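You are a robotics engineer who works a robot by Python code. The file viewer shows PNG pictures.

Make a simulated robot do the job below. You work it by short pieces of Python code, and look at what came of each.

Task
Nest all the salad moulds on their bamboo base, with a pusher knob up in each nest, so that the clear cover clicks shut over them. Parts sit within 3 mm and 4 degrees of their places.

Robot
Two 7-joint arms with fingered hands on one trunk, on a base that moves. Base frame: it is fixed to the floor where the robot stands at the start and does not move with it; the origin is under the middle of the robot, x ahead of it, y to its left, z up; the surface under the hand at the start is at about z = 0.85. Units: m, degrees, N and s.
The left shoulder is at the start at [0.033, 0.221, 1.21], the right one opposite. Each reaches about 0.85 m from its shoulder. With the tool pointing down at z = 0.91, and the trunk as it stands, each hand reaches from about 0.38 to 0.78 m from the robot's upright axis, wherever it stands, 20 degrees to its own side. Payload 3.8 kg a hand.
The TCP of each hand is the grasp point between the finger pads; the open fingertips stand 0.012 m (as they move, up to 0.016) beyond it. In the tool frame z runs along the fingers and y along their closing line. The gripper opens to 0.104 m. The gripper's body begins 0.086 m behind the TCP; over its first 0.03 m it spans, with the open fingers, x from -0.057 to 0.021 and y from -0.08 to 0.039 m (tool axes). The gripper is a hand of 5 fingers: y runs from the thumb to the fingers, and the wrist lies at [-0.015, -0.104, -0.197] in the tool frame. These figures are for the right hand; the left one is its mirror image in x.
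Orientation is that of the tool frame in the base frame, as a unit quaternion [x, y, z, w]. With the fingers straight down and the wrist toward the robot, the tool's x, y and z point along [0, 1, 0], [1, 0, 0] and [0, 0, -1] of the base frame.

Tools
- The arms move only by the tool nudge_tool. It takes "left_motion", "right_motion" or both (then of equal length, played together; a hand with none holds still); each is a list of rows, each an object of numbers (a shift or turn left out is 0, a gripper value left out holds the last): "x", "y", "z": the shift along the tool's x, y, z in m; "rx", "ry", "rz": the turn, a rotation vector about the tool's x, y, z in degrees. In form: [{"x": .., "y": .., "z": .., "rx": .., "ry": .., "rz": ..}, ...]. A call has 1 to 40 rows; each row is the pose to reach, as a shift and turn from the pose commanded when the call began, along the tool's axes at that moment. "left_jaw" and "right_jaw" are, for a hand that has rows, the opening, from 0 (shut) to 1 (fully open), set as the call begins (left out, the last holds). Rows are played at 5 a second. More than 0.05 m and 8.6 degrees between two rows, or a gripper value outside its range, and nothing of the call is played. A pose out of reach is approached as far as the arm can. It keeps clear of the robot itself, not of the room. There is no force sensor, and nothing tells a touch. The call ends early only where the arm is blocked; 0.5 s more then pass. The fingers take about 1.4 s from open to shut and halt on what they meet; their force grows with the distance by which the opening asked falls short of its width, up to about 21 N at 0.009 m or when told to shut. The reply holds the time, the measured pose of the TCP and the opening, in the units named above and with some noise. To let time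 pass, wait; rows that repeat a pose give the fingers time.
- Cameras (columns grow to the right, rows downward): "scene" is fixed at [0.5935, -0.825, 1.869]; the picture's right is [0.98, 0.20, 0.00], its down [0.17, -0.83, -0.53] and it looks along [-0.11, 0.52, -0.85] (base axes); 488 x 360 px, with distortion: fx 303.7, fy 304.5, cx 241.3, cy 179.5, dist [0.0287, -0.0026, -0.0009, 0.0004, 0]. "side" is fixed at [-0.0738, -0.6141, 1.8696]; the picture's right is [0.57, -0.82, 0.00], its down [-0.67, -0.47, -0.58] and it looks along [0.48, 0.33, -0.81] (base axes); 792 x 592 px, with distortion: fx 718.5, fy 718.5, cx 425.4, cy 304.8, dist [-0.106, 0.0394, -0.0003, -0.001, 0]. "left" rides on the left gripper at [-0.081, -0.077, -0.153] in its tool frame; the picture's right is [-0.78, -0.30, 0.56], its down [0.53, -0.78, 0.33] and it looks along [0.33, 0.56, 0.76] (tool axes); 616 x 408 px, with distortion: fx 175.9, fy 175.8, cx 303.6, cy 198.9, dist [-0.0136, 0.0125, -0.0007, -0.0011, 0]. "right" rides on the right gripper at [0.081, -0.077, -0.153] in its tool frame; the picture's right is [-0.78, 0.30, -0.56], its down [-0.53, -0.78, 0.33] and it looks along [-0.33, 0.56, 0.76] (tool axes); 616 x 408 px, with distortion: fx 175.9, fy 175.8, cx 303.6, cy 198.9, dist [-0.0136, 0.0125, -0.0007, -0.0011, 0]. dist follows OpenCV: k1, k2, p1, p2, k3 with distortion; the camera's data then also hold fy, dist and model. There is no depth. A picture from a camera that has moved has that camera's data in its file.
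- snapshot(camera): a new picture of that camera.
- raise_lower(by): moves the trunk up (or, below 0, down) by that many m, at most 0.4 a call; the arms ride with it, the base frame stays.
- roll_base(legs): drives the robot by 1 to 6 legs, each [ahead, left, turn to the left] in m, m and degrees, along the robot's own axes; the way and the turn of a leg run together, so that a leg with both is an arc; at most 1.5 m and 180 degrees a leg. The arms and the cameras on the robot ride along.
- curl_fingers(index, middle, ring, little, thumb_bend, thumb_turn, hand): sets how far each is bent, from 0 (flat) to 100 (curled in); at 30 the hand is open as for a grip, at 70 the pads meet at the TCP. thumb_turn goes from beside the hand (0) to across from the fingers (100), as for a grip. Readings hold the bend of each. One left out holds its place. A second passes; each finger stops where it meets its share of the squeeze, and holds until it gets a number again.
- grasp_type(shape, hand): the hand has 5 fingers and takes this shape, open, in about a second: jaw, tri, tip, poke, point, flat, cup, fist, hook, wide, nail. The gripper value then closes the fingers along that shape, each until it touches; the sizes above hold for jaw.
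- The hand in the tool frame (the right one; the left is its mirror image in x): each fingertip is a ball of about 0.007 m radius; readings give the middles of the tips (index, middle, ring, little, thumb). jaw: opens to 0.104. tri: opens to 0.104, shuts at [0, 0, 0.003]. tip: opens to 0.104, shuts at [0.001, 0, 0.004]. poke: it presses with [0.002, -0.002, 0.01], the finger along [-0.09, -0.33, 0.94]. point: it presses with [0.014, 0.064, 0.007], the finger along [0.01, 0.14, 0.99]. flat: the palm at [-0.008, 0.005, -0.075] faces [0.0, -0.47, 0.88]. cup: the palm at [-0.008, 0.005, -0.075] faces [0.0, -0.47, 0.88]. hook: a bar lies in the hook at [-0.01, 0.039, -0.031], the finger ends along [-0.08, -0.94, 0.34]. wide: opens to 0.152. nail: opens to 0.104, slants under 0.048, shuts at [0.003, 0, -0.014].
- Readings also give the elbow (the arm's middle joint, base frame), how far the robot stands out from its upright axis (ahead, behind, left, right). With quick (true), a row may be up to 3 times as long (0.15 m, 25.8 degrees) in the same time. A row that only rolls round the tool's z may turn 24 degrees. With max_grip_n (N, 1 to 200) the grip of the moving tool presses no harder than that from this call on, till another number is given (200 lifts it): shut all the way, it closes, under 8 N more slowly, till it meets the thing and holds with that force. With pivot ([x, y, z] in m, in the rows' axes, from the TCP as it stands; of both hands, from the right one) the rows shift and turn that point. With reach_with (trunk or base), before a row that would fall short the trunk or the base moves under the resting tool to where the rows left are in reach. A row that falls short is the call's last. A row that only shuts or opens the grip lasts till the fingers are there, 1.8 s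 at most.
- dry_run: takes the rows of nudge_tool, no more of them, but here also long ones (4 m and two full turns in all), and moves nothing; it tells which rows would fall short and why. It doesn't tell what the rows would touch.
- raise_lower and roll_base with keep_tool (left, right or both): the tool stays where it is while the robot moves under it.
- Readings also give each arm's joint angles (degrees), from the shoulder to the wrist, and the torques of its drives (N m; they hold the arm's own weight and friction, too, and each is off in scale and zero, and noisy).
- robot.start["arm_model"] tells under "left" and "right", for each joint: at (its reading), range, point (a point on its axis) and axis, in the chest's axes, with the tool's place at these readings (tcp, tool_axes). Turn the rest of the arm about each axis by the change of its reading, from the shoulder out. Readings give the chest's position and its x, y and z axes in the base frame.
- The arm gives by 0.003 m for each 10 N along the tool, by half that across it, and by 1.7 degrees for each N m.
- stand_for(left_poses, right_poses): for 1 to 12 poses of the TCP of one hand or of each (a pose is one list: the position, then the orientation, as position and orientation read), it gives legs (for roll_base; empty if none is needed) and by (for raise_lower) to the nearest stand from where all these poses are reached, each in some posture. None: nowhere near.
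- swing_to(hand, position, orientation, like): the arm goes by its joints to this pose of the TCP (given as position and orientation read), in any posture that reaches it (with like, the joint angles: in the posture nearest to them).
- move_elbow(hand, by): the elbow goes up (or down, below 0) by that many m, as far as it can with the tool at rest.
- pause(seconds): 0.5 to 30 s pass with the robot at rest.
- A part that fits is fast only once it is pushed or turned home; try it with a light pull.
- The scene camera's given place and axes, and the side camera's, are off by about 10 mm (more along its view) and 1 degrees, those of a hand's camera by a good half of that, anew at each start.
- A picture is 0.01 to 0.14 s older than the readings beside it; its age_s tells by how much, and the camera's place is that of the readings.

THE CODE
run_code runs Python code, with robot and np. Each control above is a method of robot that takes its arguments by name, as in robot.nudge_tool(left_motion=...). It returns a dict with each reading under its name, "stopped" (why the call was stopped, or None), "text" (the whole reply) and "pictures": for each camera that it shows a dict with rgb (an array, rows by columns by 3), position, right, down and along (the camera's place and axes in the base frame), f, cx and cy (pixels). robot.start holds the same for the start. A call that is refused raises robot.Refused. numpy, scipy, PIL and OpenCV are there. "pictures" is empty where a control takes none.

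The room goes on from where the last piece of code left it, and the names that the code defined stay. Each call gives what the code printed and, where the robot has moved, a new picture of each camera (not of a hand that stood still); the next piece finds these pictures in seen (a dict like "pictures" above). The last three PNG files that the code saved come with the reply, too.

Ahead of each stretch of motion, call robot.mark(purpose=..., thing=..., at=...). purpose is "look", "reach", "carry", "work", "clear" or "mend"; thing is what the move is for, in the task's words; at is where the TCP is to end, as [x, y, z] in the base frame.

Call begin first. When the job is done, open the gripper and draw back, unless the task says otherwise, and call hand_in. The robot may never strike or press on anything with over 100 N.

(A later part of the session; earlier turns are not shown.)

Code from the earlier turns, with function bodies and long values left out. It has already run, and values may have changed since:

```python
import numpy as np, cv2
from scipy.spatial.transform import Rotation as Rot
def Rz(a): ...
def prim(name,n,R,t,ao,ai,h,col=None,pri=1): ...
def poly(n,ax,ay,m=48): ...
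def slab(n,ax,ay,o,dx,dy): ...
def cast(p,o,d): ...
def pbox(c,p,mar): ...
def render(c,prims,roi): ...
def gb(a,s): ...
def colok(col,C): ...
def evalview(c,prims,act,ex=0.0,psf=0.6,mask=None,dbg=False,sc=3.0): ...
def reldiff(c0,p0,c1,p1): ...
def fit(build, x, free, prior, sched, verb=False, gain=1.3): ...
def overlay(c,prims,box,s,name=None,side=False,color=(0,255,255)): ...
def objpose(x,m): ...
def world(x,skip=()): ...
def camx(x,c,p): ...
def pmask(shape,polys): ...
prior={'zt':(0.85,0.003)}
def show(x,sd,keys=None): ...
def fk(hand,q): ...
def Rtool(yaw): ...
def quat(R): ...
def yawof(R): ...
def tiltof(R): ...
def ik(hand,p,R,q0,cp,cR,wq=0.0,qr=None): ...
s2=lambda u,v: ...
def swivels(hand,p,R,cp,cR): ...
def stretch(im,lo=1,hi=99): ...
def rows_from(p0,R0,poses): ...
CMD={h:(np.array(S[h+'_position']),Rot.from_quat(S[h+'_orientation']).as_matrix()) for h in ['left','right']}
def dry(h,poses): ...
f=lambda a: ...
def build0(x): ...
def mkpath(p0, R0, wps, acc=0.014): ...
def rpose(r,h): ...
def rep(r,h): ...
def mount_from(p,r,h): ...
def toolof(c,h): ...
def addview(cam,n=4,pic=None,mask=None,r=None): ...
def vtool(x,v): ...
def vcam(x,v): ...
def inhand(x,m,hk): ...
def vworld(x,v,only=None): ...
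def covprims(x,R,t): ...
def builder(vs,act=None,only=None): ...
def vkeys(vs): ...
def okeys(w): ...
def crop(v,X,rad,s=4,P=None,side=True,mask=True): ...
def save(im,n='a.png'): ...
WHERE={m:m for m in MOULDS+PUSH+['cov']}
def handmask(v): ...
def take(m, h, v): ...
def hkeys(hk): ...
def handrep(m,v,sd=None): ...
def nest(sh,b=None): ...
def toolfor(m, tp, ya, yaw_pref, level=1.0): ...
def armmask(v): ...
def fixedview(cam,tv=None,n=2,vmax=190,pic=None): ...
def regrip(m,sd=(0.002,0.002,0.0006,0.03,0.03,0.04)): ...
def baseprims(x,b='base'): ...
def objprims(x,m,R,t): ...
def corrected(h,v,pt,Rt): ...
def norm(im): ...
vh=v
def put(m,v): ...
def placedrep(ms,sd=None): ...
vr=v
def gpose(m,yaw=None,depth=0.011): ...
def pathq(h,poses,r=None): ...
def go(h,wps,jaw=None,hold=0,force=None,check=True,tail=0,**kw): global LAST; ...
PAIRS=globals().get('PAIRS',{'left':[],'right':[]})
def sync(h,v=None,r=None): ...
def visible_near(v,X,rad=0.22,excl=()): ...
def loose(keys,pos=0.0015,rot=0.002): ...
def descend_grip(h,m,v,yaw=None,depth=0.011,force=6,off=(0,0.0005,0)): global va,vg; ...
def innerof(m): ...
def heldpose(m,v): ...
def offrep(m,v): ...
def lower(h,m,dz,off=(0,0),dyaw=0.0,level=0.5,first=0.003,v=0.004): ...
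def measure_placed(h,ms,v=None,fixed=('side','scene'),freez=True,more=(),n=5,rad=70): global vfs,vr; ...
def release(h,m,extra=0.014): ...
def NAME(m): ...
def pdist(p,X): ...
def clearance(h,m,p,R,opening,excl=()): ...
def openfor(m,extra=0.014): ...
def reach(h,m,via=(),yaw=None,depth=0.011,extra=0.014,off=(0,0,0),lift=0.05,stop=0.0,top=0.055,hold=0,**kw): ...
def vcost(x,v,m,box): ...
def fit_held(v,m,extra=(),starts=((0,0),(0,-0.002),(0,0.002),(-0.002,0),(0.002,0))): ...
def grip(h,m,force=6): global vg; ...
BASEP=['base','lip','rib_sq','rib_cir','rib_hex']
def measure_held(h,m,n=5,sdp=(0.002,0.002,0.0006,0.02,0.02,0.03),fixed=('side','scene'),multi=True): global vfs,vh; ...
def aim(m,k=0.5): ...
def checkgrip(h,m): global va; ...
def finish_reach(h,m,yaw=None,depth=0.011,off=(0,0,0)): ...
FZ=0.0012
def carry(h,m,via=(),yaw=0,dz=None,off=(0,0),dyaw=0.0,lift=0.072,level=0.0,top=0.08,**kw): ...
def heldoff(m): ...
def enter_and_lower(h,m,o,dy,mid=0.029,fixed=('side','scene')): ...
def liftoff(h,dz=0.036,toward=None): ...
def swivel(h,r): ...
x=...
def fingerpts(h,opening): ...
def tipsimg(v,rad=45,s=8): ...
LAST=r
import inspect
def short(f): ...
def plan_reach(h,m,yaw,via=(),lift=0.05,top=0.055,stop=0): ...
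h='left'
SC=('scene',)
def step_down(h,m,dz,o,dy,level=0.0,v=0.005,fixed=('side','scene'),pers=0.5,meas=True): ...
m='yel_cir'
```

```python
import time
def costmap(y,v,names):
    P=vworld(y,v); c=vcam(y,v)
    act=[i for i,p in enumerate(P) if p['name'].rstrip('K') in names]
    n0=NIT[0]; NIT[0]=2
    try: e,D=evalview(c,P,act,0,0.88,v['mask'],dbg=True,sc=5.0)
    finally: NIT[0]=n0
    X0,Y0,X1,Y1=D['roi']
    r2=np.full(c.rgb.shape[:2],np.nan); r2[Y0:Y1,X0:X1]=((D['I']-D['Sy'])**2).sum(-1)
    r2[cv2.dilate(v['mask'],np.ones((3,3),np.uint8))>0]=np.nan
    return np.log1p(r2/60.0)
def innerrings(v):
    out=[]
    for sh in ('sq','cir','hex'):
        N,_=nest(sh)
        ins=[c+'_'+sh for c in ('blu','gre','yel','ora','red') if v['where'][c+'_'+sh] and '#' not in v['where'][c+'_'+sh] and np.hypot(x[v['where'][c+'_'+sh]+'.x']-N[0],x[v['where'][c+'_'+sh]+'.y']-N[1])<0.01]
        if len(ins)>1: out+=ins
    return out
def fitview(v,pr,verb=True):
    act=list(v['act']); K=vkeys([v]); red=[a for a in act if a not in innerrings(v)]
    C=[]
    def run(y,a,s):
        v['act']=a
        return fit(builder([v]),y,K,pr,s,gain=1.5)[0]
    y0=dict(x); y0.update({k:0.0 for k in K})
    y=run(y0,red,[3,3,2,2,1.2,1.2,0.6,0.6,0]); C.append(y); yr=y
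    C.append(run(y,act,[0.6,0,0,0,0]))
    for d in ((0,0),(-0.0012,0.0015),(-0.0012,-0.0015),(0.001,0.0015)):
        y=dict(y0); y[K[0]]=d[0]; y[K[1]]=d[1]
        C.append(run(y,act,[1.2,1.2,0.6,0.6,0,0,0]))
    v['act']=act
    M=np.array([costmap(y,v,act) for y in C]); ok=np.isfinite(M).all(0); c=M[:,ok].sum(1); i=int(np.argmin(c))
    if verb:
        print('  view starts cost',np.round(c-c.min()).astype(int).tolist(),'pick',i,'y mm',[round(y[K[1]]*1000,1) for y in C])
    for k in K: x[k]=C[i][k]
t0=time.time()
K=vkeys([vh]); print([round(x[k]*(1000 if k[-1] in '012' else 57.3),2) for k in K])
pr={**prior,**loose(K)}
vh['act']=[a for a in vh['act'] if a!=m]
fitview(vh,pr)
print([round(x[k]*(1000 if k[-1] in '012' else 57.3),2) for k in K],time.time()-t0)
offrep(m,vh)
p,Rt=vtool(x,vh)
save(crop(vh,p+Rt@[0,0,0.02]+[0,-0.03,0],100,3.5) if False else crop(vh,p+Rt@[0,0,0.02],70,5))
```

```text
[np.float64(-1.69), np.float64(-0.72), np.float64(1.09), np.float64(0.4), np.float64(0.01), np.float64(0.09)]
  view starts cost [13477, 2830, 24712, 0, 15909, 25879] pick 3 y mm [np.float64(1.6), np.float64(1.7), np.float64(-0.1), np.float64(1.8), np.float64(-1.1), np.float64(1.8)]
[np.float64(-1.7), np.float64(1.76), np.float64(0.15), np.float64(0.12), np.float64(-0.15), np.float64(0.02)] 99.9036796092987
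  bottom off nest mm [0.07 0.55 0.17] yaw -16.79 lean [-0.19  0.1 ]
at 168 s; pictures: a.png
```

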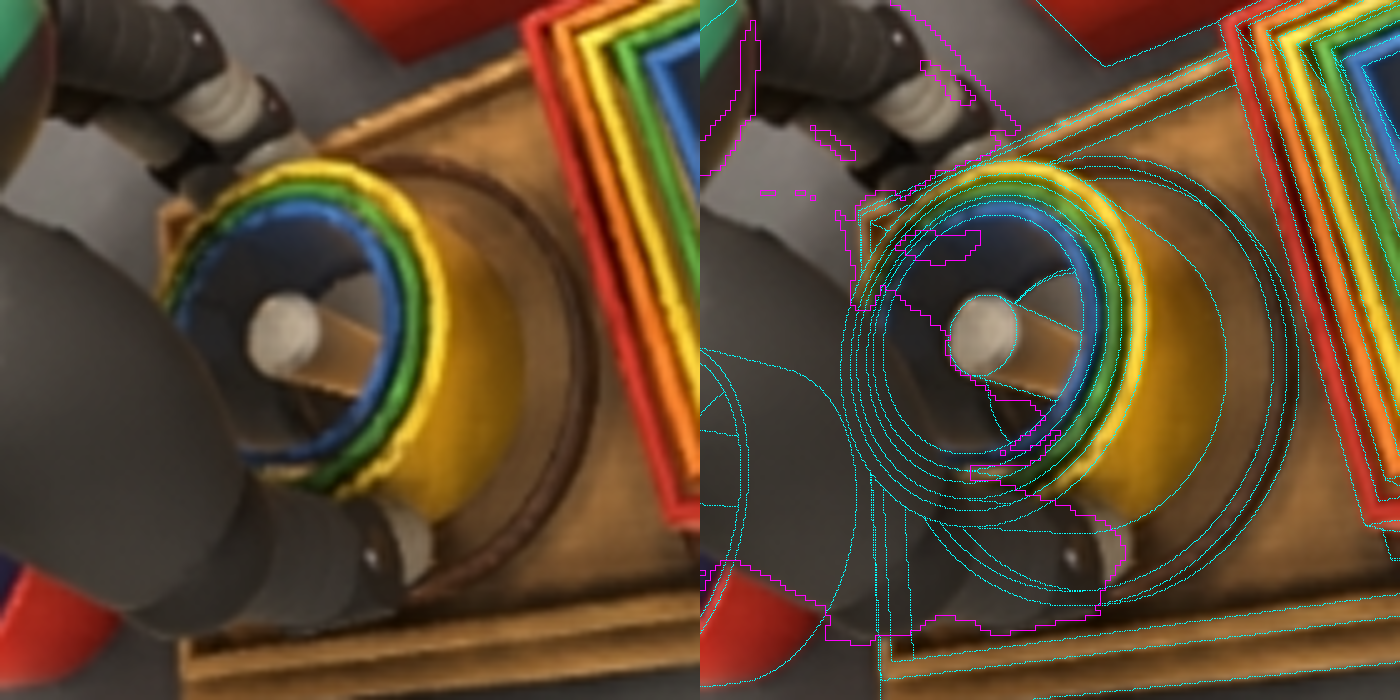

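```python
PAIRS[h][-1][1]=vtool(x,vh)
del PAIRS[h][24]
def fitview(v,pr,verb=True,thorough=False):
    act=list(v['act']); K=vkeys([v]); red=[a for a in act if a not in innerrings(v)]; hh=v['cam']
    def run(y,a,s):
        v['act']=a
        return fit(builder([v]),y,K,pr,s,gain=1.5)[0]
    y0=dict(x); y0.update({k:0.0 for k in K})
    p0,R0=vtool(y0,v); pc,Rc=CMD[hh]
    near=[q for q in PAIRS[hh] if np.linalg.norm(q[0][0][:2]-pc[:2])<0.03][-8:]
    dp=np.median([q[1][0]-q[0][0] for q in near],0) if len(near)>=2 else np.zeros(3)
    dr=np.median([Rot.from_matrix(q[1][1]@q[0][1].T).as_rotvec() for q in near],0) if len(near)>=2 else np.zeros(3)
    y1=dict(y0); y1.update(dict(zip(K,np.r_[pc+dp-p0,Rot.from_matrix(Rot.from_rotvec(dr).as_matrix()@Rc@R0.T).as_rotvec()])))
    C=[run(y1,act,[1.2,1.2,0.6,0.6,0,0,0,0])]
    y=run(y0,red,[3,3,2,2,1.2,1.2,0.6]); C.append(run(y,act,[0.6,0.6,0,0,0,0,0]))
    def far(a,b): return max(abs(a[k]-b[k])*(1 if k[-1] in '012' else 0.2) for k in K)>0.0005
    if thorough or far(C[0],C[1]):
        for d in ((0,0.0012),(0,-0.0012),(0.0012,0),(-0.0012,0)):
            y=dict(y1); y[K[0]]+=d[0]; y[K[1]]+=d[1]
            C.append(run(y,act,[1.2,0.6,0.6,0,0,0,0]))
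    v['act']=act
    M=np.array([costmap(y,v,act) for y in C]); ok=np.isfinite(M).all(0); c=M[:,ok].sum(1); i=int(np.argmin(c))
    if verb: print('  view starts cost',np.round(c-c.min()).astype(int).tolist(),'pick',i,'xy mm',[(round(float(y[K[0]])*1000,1),round(float(y[K[1]])*1000,1)) for y in C])
    for k in K: x[k]=C[i][k]
def measure_held(h,m,n=5,sdp=(0.002,0.002,0.0006,0.02,0.02,0.03),fixed=('side','scene'),multi=True):
    global vh,vfs
    hk=regrip(m,sdp); vh=addview(h,n); vm=190; vh['vmax']=vm; vh['mask']=handmask(vh)
    N,na=nest(m.split('_')[1]); act=BASEP+visible_near(vh,N,0.26); vh['act']=act
    pr={**prior,**loose(vkeys([vh]))}
    fitview(vh,pr)
    if multi: fit_held(vh,m)
    vh['act']=act+[m]; vfs=[]
    for c in fixed:
        w=fixedview(c,vh,vmax=vm); w['act']=[m]; vfs.append(w)
    y,sd,info=fit(builder([vh]+vfs),x,vkeys([vh])+hkeys(hk),pr,[0]*7,gain=1.5); x.update(y)
    handrep(m,vh,sd); offrep(m,vh); sync(h,vh)
    p,Rt=vtool(x,vh); X=p+Rt@[0,0,0.02]
    save(np.vstack([crop(vh,X,70,5),crop(vfs[0],X,*{'side':(50,7),'scene':(25,14)}[vfs[0]['cam']])]))
def measure_placed(h,ms,fixed=('side','scene'),freez=0.0006,more=(),n=5):
    global vr,vfs
    sh=ms[0].split('_')[1]; N,na=nest(sh); vs=[]; keys=[]
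    if h:
        vr=addview(h,n); vr['act']=list(dict.fromkeys(list(ms)+BASEP+visible_near(vr,N,0.26))); vs.append(vr); keys=vkeys([vr])
    vfs=[fixedview(c,vr if h else None) for c in fixed]
    for w in vfs: w['act']=list(ms)
    pr={**prior,**loose(keys)}
    if h: fitview(vr,pr)
    keys=list(keys)
    for q in ms:
        w=WHERE[q]; keys+=okeys(w)+[w+'.z']; pr[w+'.z']=(FZ,freez)
    y,sd,info=fit(builder(vs+vfs+list(more)),x,keys,pr,[0.6]*2+[0]*7,gain=1.5); x.update(y); placedrep(ms,sd)
    print('  ',[[i.get(q) for q in ms] for i in info])
    save(np.vstack([crop(w,N+[0,0,0.02],*{'side':(50,7),'scene':(25,14)}.get(w['cam'],(70,5))) for w in (vs+vfs)[:2]]),'b.png')
t0=time.time()
release(h,m)
measure_placed(h,[m,'gre_cir'],fixed=SC)
sync(h,vr); vprev=vr
print(time.time()-t0)
m='ora_cir'
print({k:round(float(v),4) for k,v in x.items() if k.startswith(m+'.') or k.startswith('yel_hex.')})
for yaw in (-60,-45,-30,-15,0,15):
    P=plan_reach(h,m,yaw,lift=0.045,top=0.06); Q=pathq(h,P)
    print(yaw,clearance(h,m,*gpose(m,yaw),openfor(m,0.016)),len(P),np.round(Q[-1],2),Q[:,3].max().round(),Q[:,9].max().round(3))
```

```text
t=169.8 left stopped=None p=[0.3572 0.1074 0.8992] yaw=12.18 tilt=[-0.23 -0.11] err_mm=[1.4 1.4 1. ] err_deg=[-0.33 -0.07  0.12] w=0.0829 q=[-36, 47, 3, 122, 14, -50, 44] elbow=[-0.0525, 0.1967, 1.1789]
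  view starts cost [0, 2324] pick 0 xy mm [(-1.7, 1.8), (-1.7, 1.7)]
  yel_cir off mm (-0.13, 0.53) z 1.45 yaw 0.00 sd [0.18 0.14 0.37]
  gre_cir off mm (0.11, 0.87) z 1.25 yaw 0.00 sd [0.29 0.24 0.54]
   [[(1229, 4.4), (738, 5.8)], [(235, 8.1), None]]
  sync: actual-cmd mm [-0.   0.5  0.2] deg [-0.14 -0.24  0.21]
65.28493213653564
{'yel_hex.x': 0.5779, 'yel_hex.y': -0.2508, 'yel_hex.a': -0.0091, 'yel_hex.z': 0.0, 'ora_cir.x': 0.4846, 'ora_cir.y': -0.2891, 'ora_cir.a': 0.0, 'ora_cir.z': 0.0}
-60 [(57.8, 'yel_hex'), (66.5, 'base'), (72.7, 'lip')] 16 [ 30.62  13.75 -52.74  77.9   43.29 -52.51 -19.24   0.     0.2    0.03   1.12] 129.0 0.212
-45 [(43.8, 'yel_hex'), (69.3, 'base'), (75.1, 'lip')] 16 [ 26.14  12.54 -51.    82.35  26.7  -53.34   1.47   0.     0.18   0.02   1.1 ] 129.0 0.208
-30 [(28.9, 'yel_hex'), (78.4, 'base'), (83.9, 'lip')] 16 [ 22.35   9.62 -49.52  84.56  10.82 -57.08  20.21   0.     0.17   0.01   1.09] 129.0 0.207
-15 [(13.1, 'yel_hex'), (91.6, 'base'), (97.0, 'lip')] 16 [ 19.75   5.52 -48.58  84.46  -2.98 -62.7   36.75   0.     0.16  -0.01   1.09] 129.0 0.205
0 [(-0.7, 'yel_hex'), (106.7, 'base'), (112.4, 'lip')] 16 [ 18.57   0.68 -48.05  82.05 -14.15 -69.42  51.58   0.     0.15  -0.04   1.08] 129.0 0.203
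15 [(-5.1, 'yel_hex'), (105.5, 'cover'), (121.9, 'base')] 16 [ 18.68  -4.77 -47.22  77.41 -22.78 -76.53  65.04   0.     0.15  -0.06   1.09] 129.0 0.203
at 170 s; pictures: scene, left, side, b.png
```

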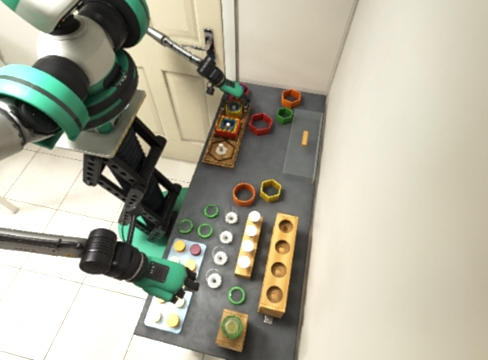

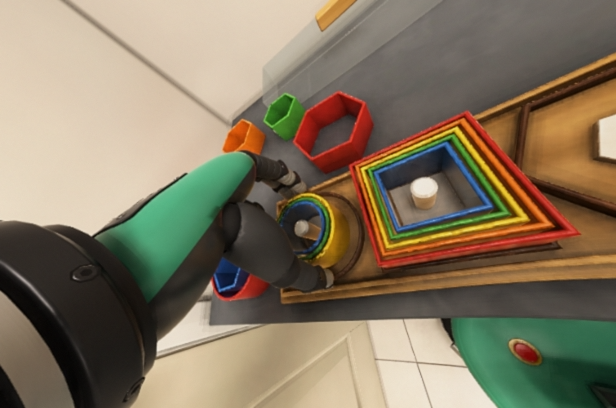

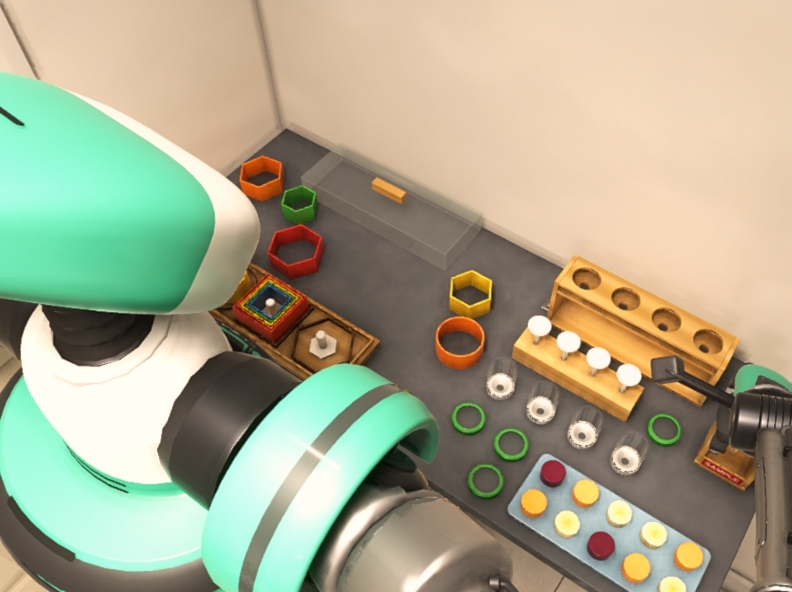

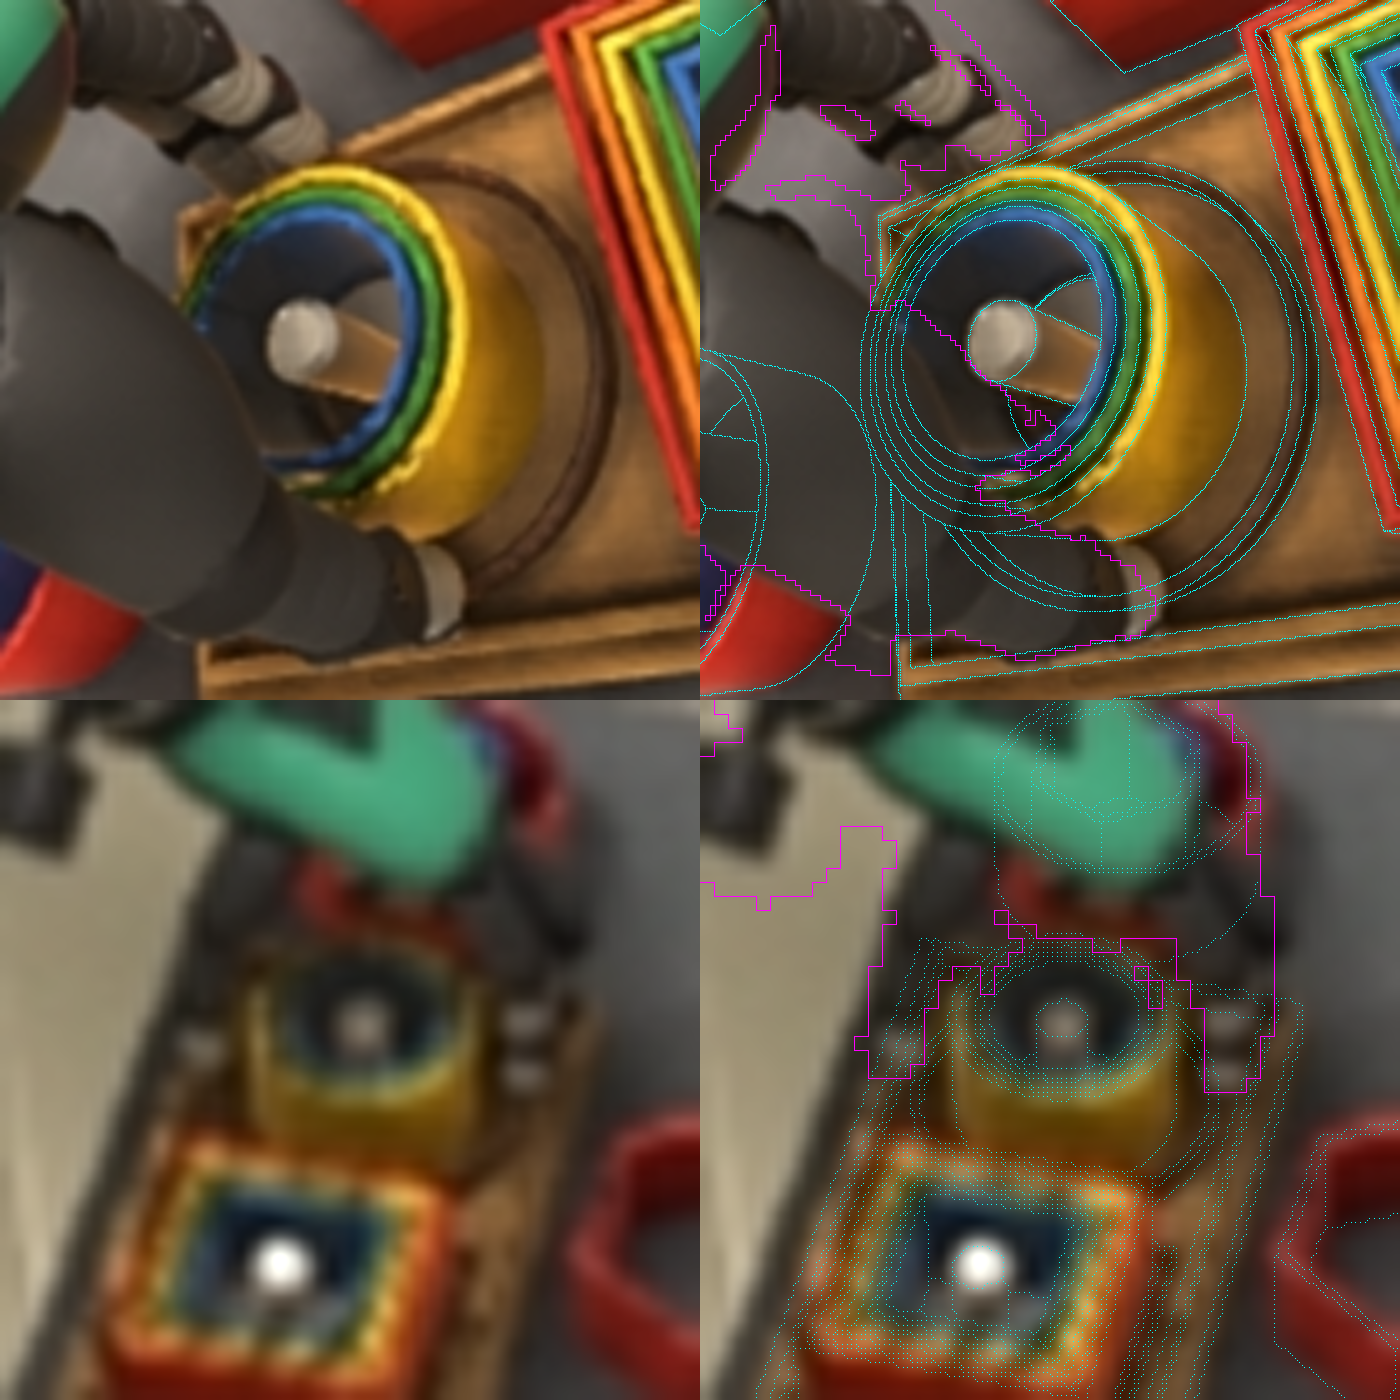

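```python
r=reach(h,m,[],yaw=-22,extra=0.016,off=(0,-0.0005,0),lift=0.045,top=0.06)
print(swivel(h,LAST))
to=checkgrip(h,m)
if abs(to[0])<0.004 and abs(to[1]-0.001)<0.0045:
    grip(h,m,6)
```

```text
clearance [(20.4, 'yel_hex'), (84.9, 'base'), (90.2, 'lip')]
t=173.4 left stopped=None p=[ 0.4849 -0.2916  0.883 ] yaw=-22.02 tilt=[-0.26  0.38] err_mm=[ 0.7 -2.6  1.3] err_deg=[-0.26  0.38 -0.02] w=0.0951 q=[22, 8, -51, 85, 4, -60, 31] elbow=[0.1668, 0.0037, 1.0892]
(26.9, 0.186)
  sync: actual-cmd mm [-1.  -1.2  0.6] deg [-0.34  0.22  0.18]
  view shift [-1.33  0.29 -0.15 -0.04 -0.06  0.08] obj shift [-0.16  0.53] (1606, 5.7)
  in tool mm [ 2.4  0.9 32.2]
t=174.7 left stopped=None p=[ 0.4848 -0.2911  0.8831] yaw=-21.86 tilt=[-0.29  0.22] err_mm=[ 0.9 -2.   1. ] err_deg=[-0.23  0.22  0.16] w=0.0735 q=[22, 8, -51, 85, 4, -60, 31] elbow=[0.1668, 0.0037, 1.0892]
   [[-0.0089, 0.0436, 0.0042], [0.0092, 0.0449, 0.0042], [0.0255, -0.0072, -0.0565], [0.0351, -0.008, -0.0633], [0.0004, -0.0441, 0.0031]]
  starts: cost [8, 12, 10, 9, 100, 253, 0, 14, 1074] pick 6 spread mm [0.1 0.1]
ora_cir in hand mm [ 2.17  2.44 32.56] rot [ 0.34 -0.15 -0.  ] | world [ 0.4857 -0.2893  0.8504] yaw 0.03 lean(x,y) [0.31 0.02]
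at 175 s; pictures: scene, left, side, a.png
```

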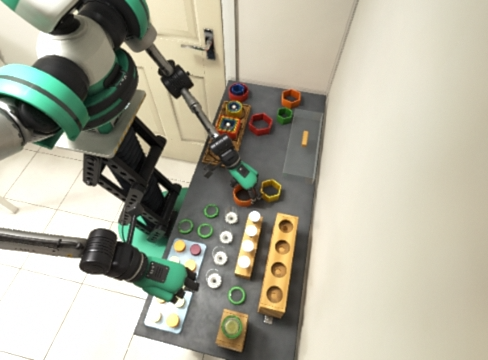

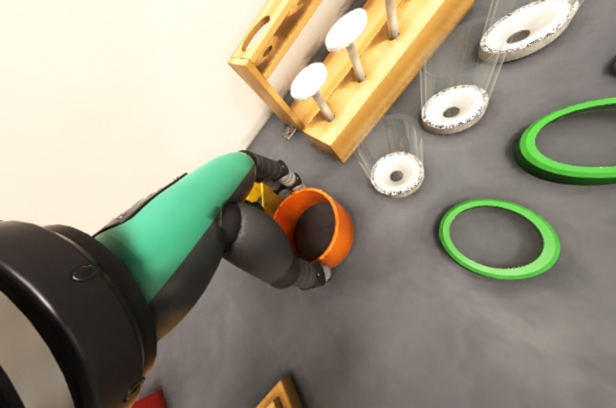

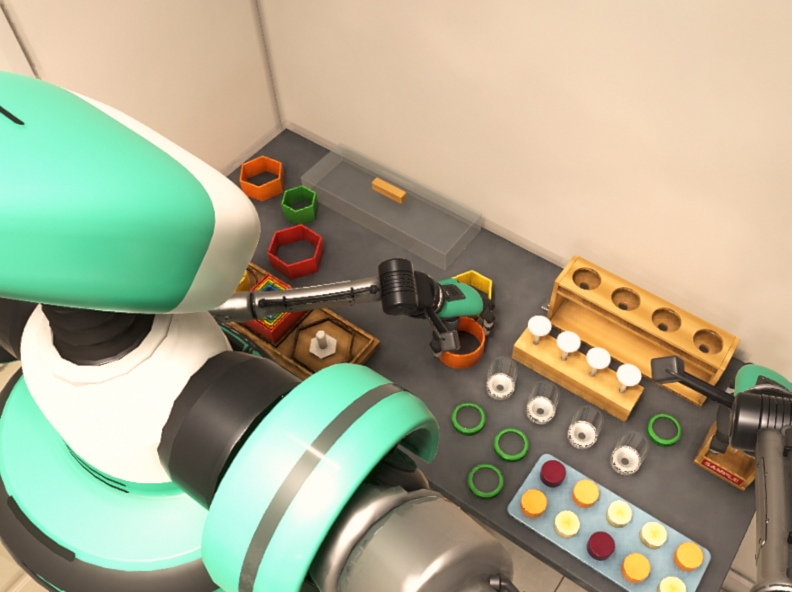

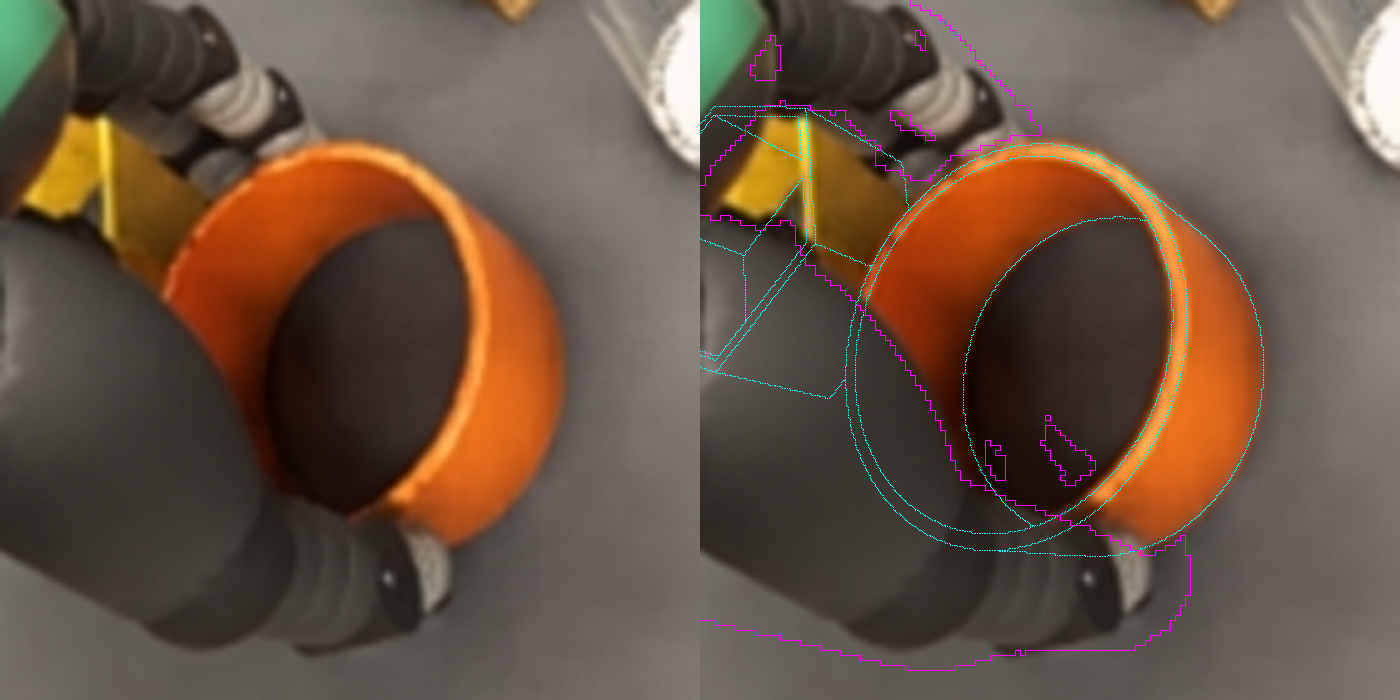

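```python
o,dy=aim(m,0.5); print(o)
r=carry(h,m,[],yaw=8,off=o,dyaw=dy,lift=0.076,top=0.07)
print(swivel(h,LAST))
measure_held(h,m,fixed=SC)
```

```text
(np.float64(-6.713663045165852e-05), np.float64(0.00026491029337865485))
  to [0.3532 0.1057 0.9446] 8.0
t=178.6 left stopped=None p=[0.3533 0.1062 0.9456] yaw=7.87 tilt=[0.06 0.25] err_mm=[0.1 0.5 1. ] err_deg=[ 0.06  0.25 -0.13] w=0.0734 q=[-46, 64, 11, 128, 20, -48, 54] elbow=[-0.0267, 0.2502, 1.2536]
(83.8, 0.264)
  view starts cost [2340, 0, 1182, 11707, 22300, 613] pick 1 xy mm [(-0.3, 0.9), (-0.3, 0.8), (-0.3, 0.9), (-0.5, -1.5), (1.8, 1.0), (-0.2, 0.7)]
  starts: cost [3, 2, 8, 1, 0, 180, 1, 9, 204] pick 4 spread mm [0.  0.1]
ora_cir in hand mm [ 2.14  1.97 32.48] rot [ 0.58 -0.61  0.  ] | world [0.3545 0.1095 0.9125] yaw 29.78 lean(x,y) [ 0.31 -0.08] sd [0.19 0.27 0.35 0.24 0.25 0.01]
  bottom off nest mm [-0.82  1.53 45.25] yaw 30.59 lean [ 0.31 -0.08]
  sync: actual-cmd mm [-0.4  1.2  0.4] deg [ 0.31 -0.16 -0.05]
at 179 s; pictures: scene, left, side, a.png
```

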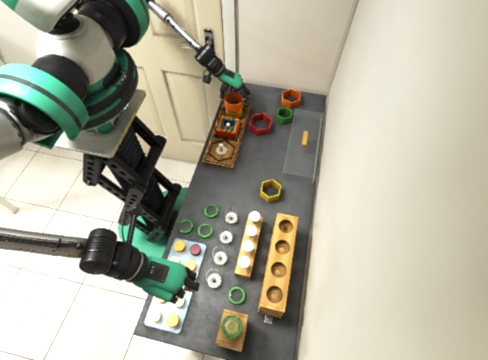

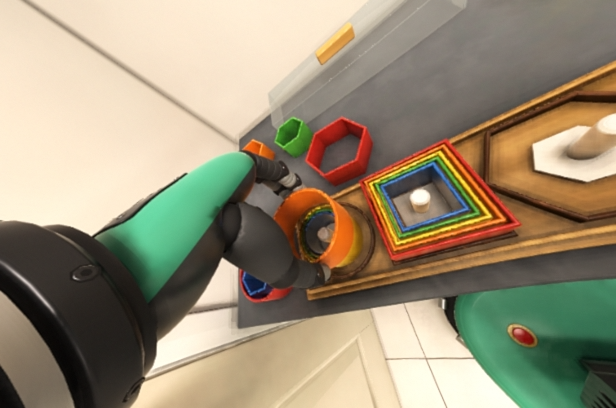

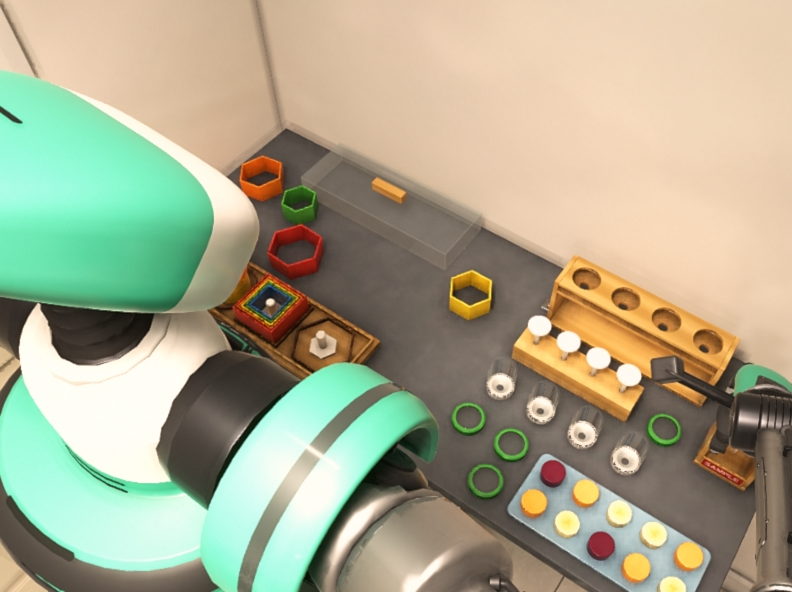

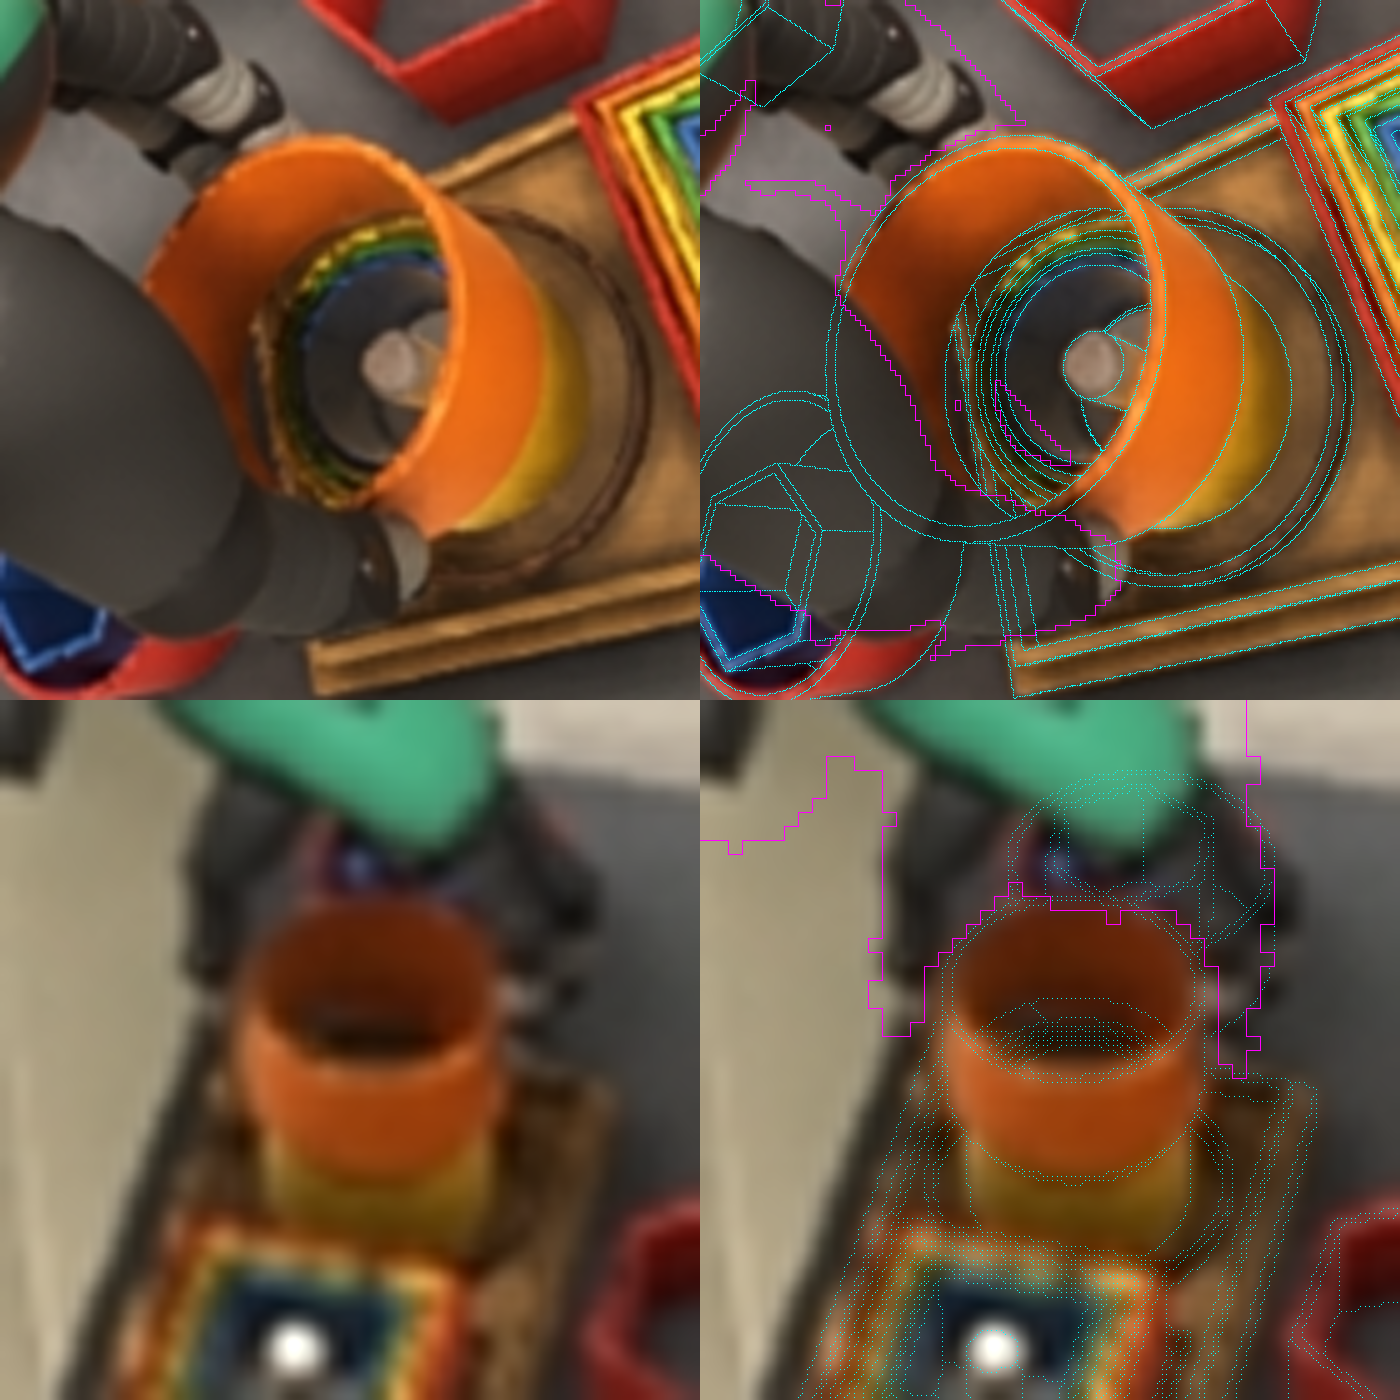

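```python
ok=step_down(h,m,0.029,o,0,fixed=SC,pers=0.7)
if ok: ok=step_down(h,m,0.0,(o[0]*0.5,o[1]*0.5),0,v=0.004,fixed=SC,pers=0.7)
```

```text
residual [-0.37  1.16  0.37] usual [-0.08  0.57  0.15]
  move mm [  0.67  -1.09 -16.25] deg [-0.  0.  0.]
t=179.9 left stopped=None p=[0.3543 0.104  0.9289] yaw=7.87 tilt=[0.06 0.25] err_mm=[ 0.5 -0.6  0.5] err_deg=[ 0.06  0.27 -0.13] w=0.0734 q=[-42, 64, 5, 126, 18, -47, 56] elbow=[-0.0249, 0.2459, 1.2445]
  view starts cost [203, 0] pick 1 xy mm [(-1.2, 0.9), (-1.2, 0.9)]
ora_cir in hand mm [ 1.99  1.92 32.65] rot [ 0.55 -0.84  0.  ] | world [0.3558 0.1072 0.8961] yaw 29.77 lean(x,y) [0.25 0.11] sd [0.2  0.35 0.46 0.28 0.27 0.01]
  bottom off nest mm [ 0.44 -0.77 28.83] yaw 30.59 lean [0.25 0.11]
  sync: actual-cmd mm [0.2 0.1 0.4] deg [ 0.34 -0.14 -0.06]
free [ 0.44 -0.77 28.83]
  residual [0.24 0.13 0.37] usual [-0.08  0.48  0.19]
  move mm [ -0.38   0.8  -28.83] deg [-0.  0.  0.]
t=181.5 left stopped=None p=[0.355  0.1047 0.9001] yaw=7.87 tilt=[0.08 0.09] err_mm=[ 1.6 -0.7  0.6] err_deg=[ 0.06  0.13 -0.13] w=0.0734 q=[-38, 61, -1, 122, 14, -44, 55] elbow=[-0.0219, 0.2358, 1.2255]
  view starts cost [0, 888] pick 0 xy mm [(-0.4, -0.6), (-0.3, -0.5)]
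ora_cir in hand mm [ 2.11  2.2  33.27] rot [ 0.59 -0.93 -0.  ] | world [0.3556 0.1079 0.8668] yaw 29.76 lean(x,y) [0.26 0.28] sd [0.27 0.44 0.54 0.33 0.35 0.01]
  bottom off nest mm [ 0.21 -0.05 -0.48] yaw 30.57 lean [0.26 0.28]
  sync: actual-cmd mm [ 0.1 -0.   0.5] deg [ 0.25 -0.13 -0.07]
free [ 0.21 -0.05 -0.48]
at 181 s; pictures: scene, left, side, a.png
```

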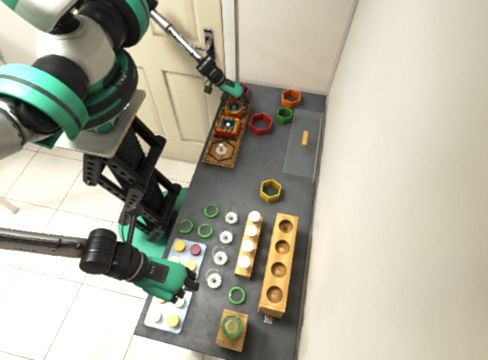

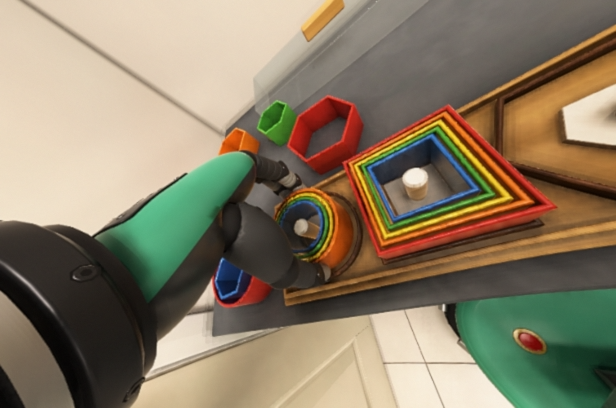

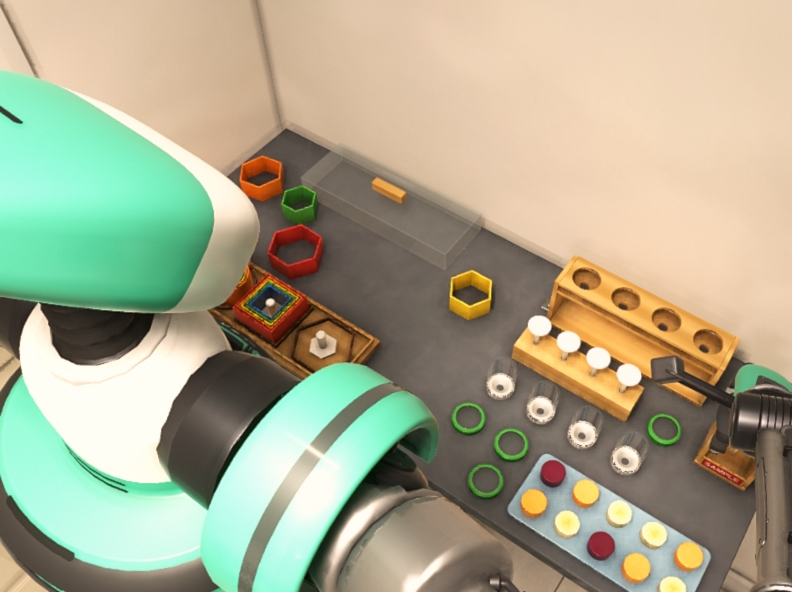

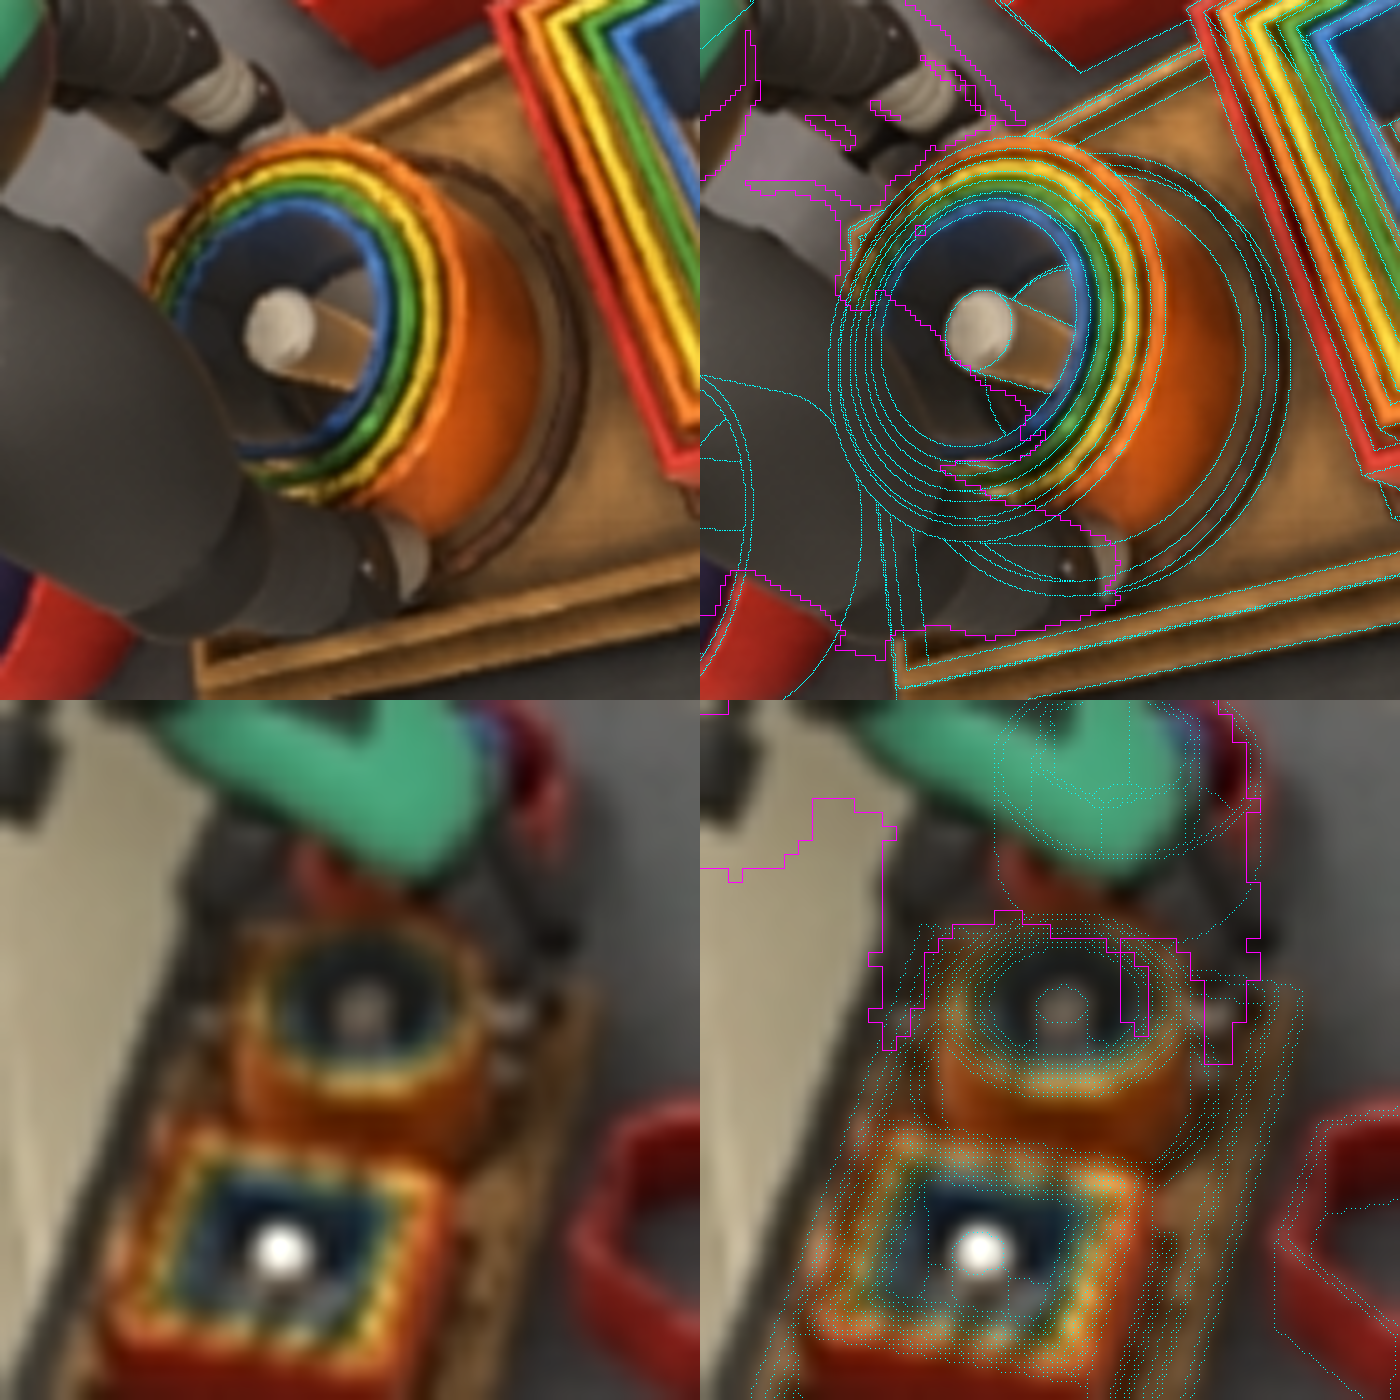

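```python
release(h,m)
measure_placed(h,[m],fixed=SC)
sync(h,vr); vprev=vr
m='red_cir'
print({k:round(float(v),4) for k,v in x.items() if k.startswith(m+'.') or k.startswith('blu_hex.')})
for yaw in (0,15,30,40,50):
    P=plan_reach(h,m,yaw,lift=0.04,top=0.058); Q=pathq(h,P)
    print(yaw,clearance(h,m,*gpose(m,yaw),0.104),len(P),np.round(Q[-1],2),Q[:,3].max().round(),Q[:,9].max().round(3))
```

```text
t=183.0 left stopped=None p=[0.3552 0.1047 0.8998] yaw=7.87 tilt=[0.06 0.25] err_mm=[ 1.7 -0.6  0.2] err_deg=[ 0.05  0.31 -0.12] w=0.0914 q=[-38, 61, -1, 122, 14, -44, 55] elbow=[-0.0219, 0.2358, 1.2255]
  view starts cost [0, 1036] pick 0 xy mm [(-0.3, -0.6), (-0.2, -0.5)]
  ora_cir off mm (0.04, -0.07) z 1.07 yaw 0.00 sd [0.16 0.11 0.32]
   [[(1573, 4.4)], [(282, 6.4)]]
  sync: actual-cmd mm [ 0.4 -0.1  0.1] deg [ 0.26 -0.   -0.05]
{'red_cir.x': 0.3476, 'red_cir.y': 0.2334, 'red_cir.a': 0.0, 'red_cir.z': 0.0, 'blu_hex.x': 0.3421, 'blu_hex.y': 0.2414, 'blu_hex.a': 0.0796, 'blu_hex.z': 0.0}
0 [(22.2, 'blu_hex'), (48.7, 'base'), (54.5, 'lip')] 9 [-54.13  71.09  14.45 102.05  49.62 -17.51  22.85   0.01  -0.01   0.26   1.28] 126.0 0.259
15 [(21.7, 'blu_hex'), (41.0, 'base'), (46.9, 'lip')] 9 [-50.04  66.05  12.58 106.25  26.12 -28.63  52.34   0.    -0.03   0.25   1.26] 126.0 0.252
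30 [(23.1, 'blu_hex'), (27.2, 'base'), (31.5, 'lip')] 9 [-42.83  57.69  10.3  109.04  16.93 -42.82  63.33   0.    -0.04   0.23   1.23] 126.0 0.244
40 [(19.5, 'base'), (21.4, 'blu_hex'), (22.7, 'lip')] 11 [-38.27  53.42   8.39 110.    12.22 -51.9   70.15   0.    -0.04   0.22   1.21] 127.0 0.243
50 [(13.4, 'base'), (15.8, 'lip'), (21.5, 'blu_hex')] 12 [-33.7   50.02   6.16 110.21   8.52 -60.67  76.81   0.    -0.04   0.21   1.19] 127.0 0.243
at 183 s; pictures: scene, left, side, b.png
```

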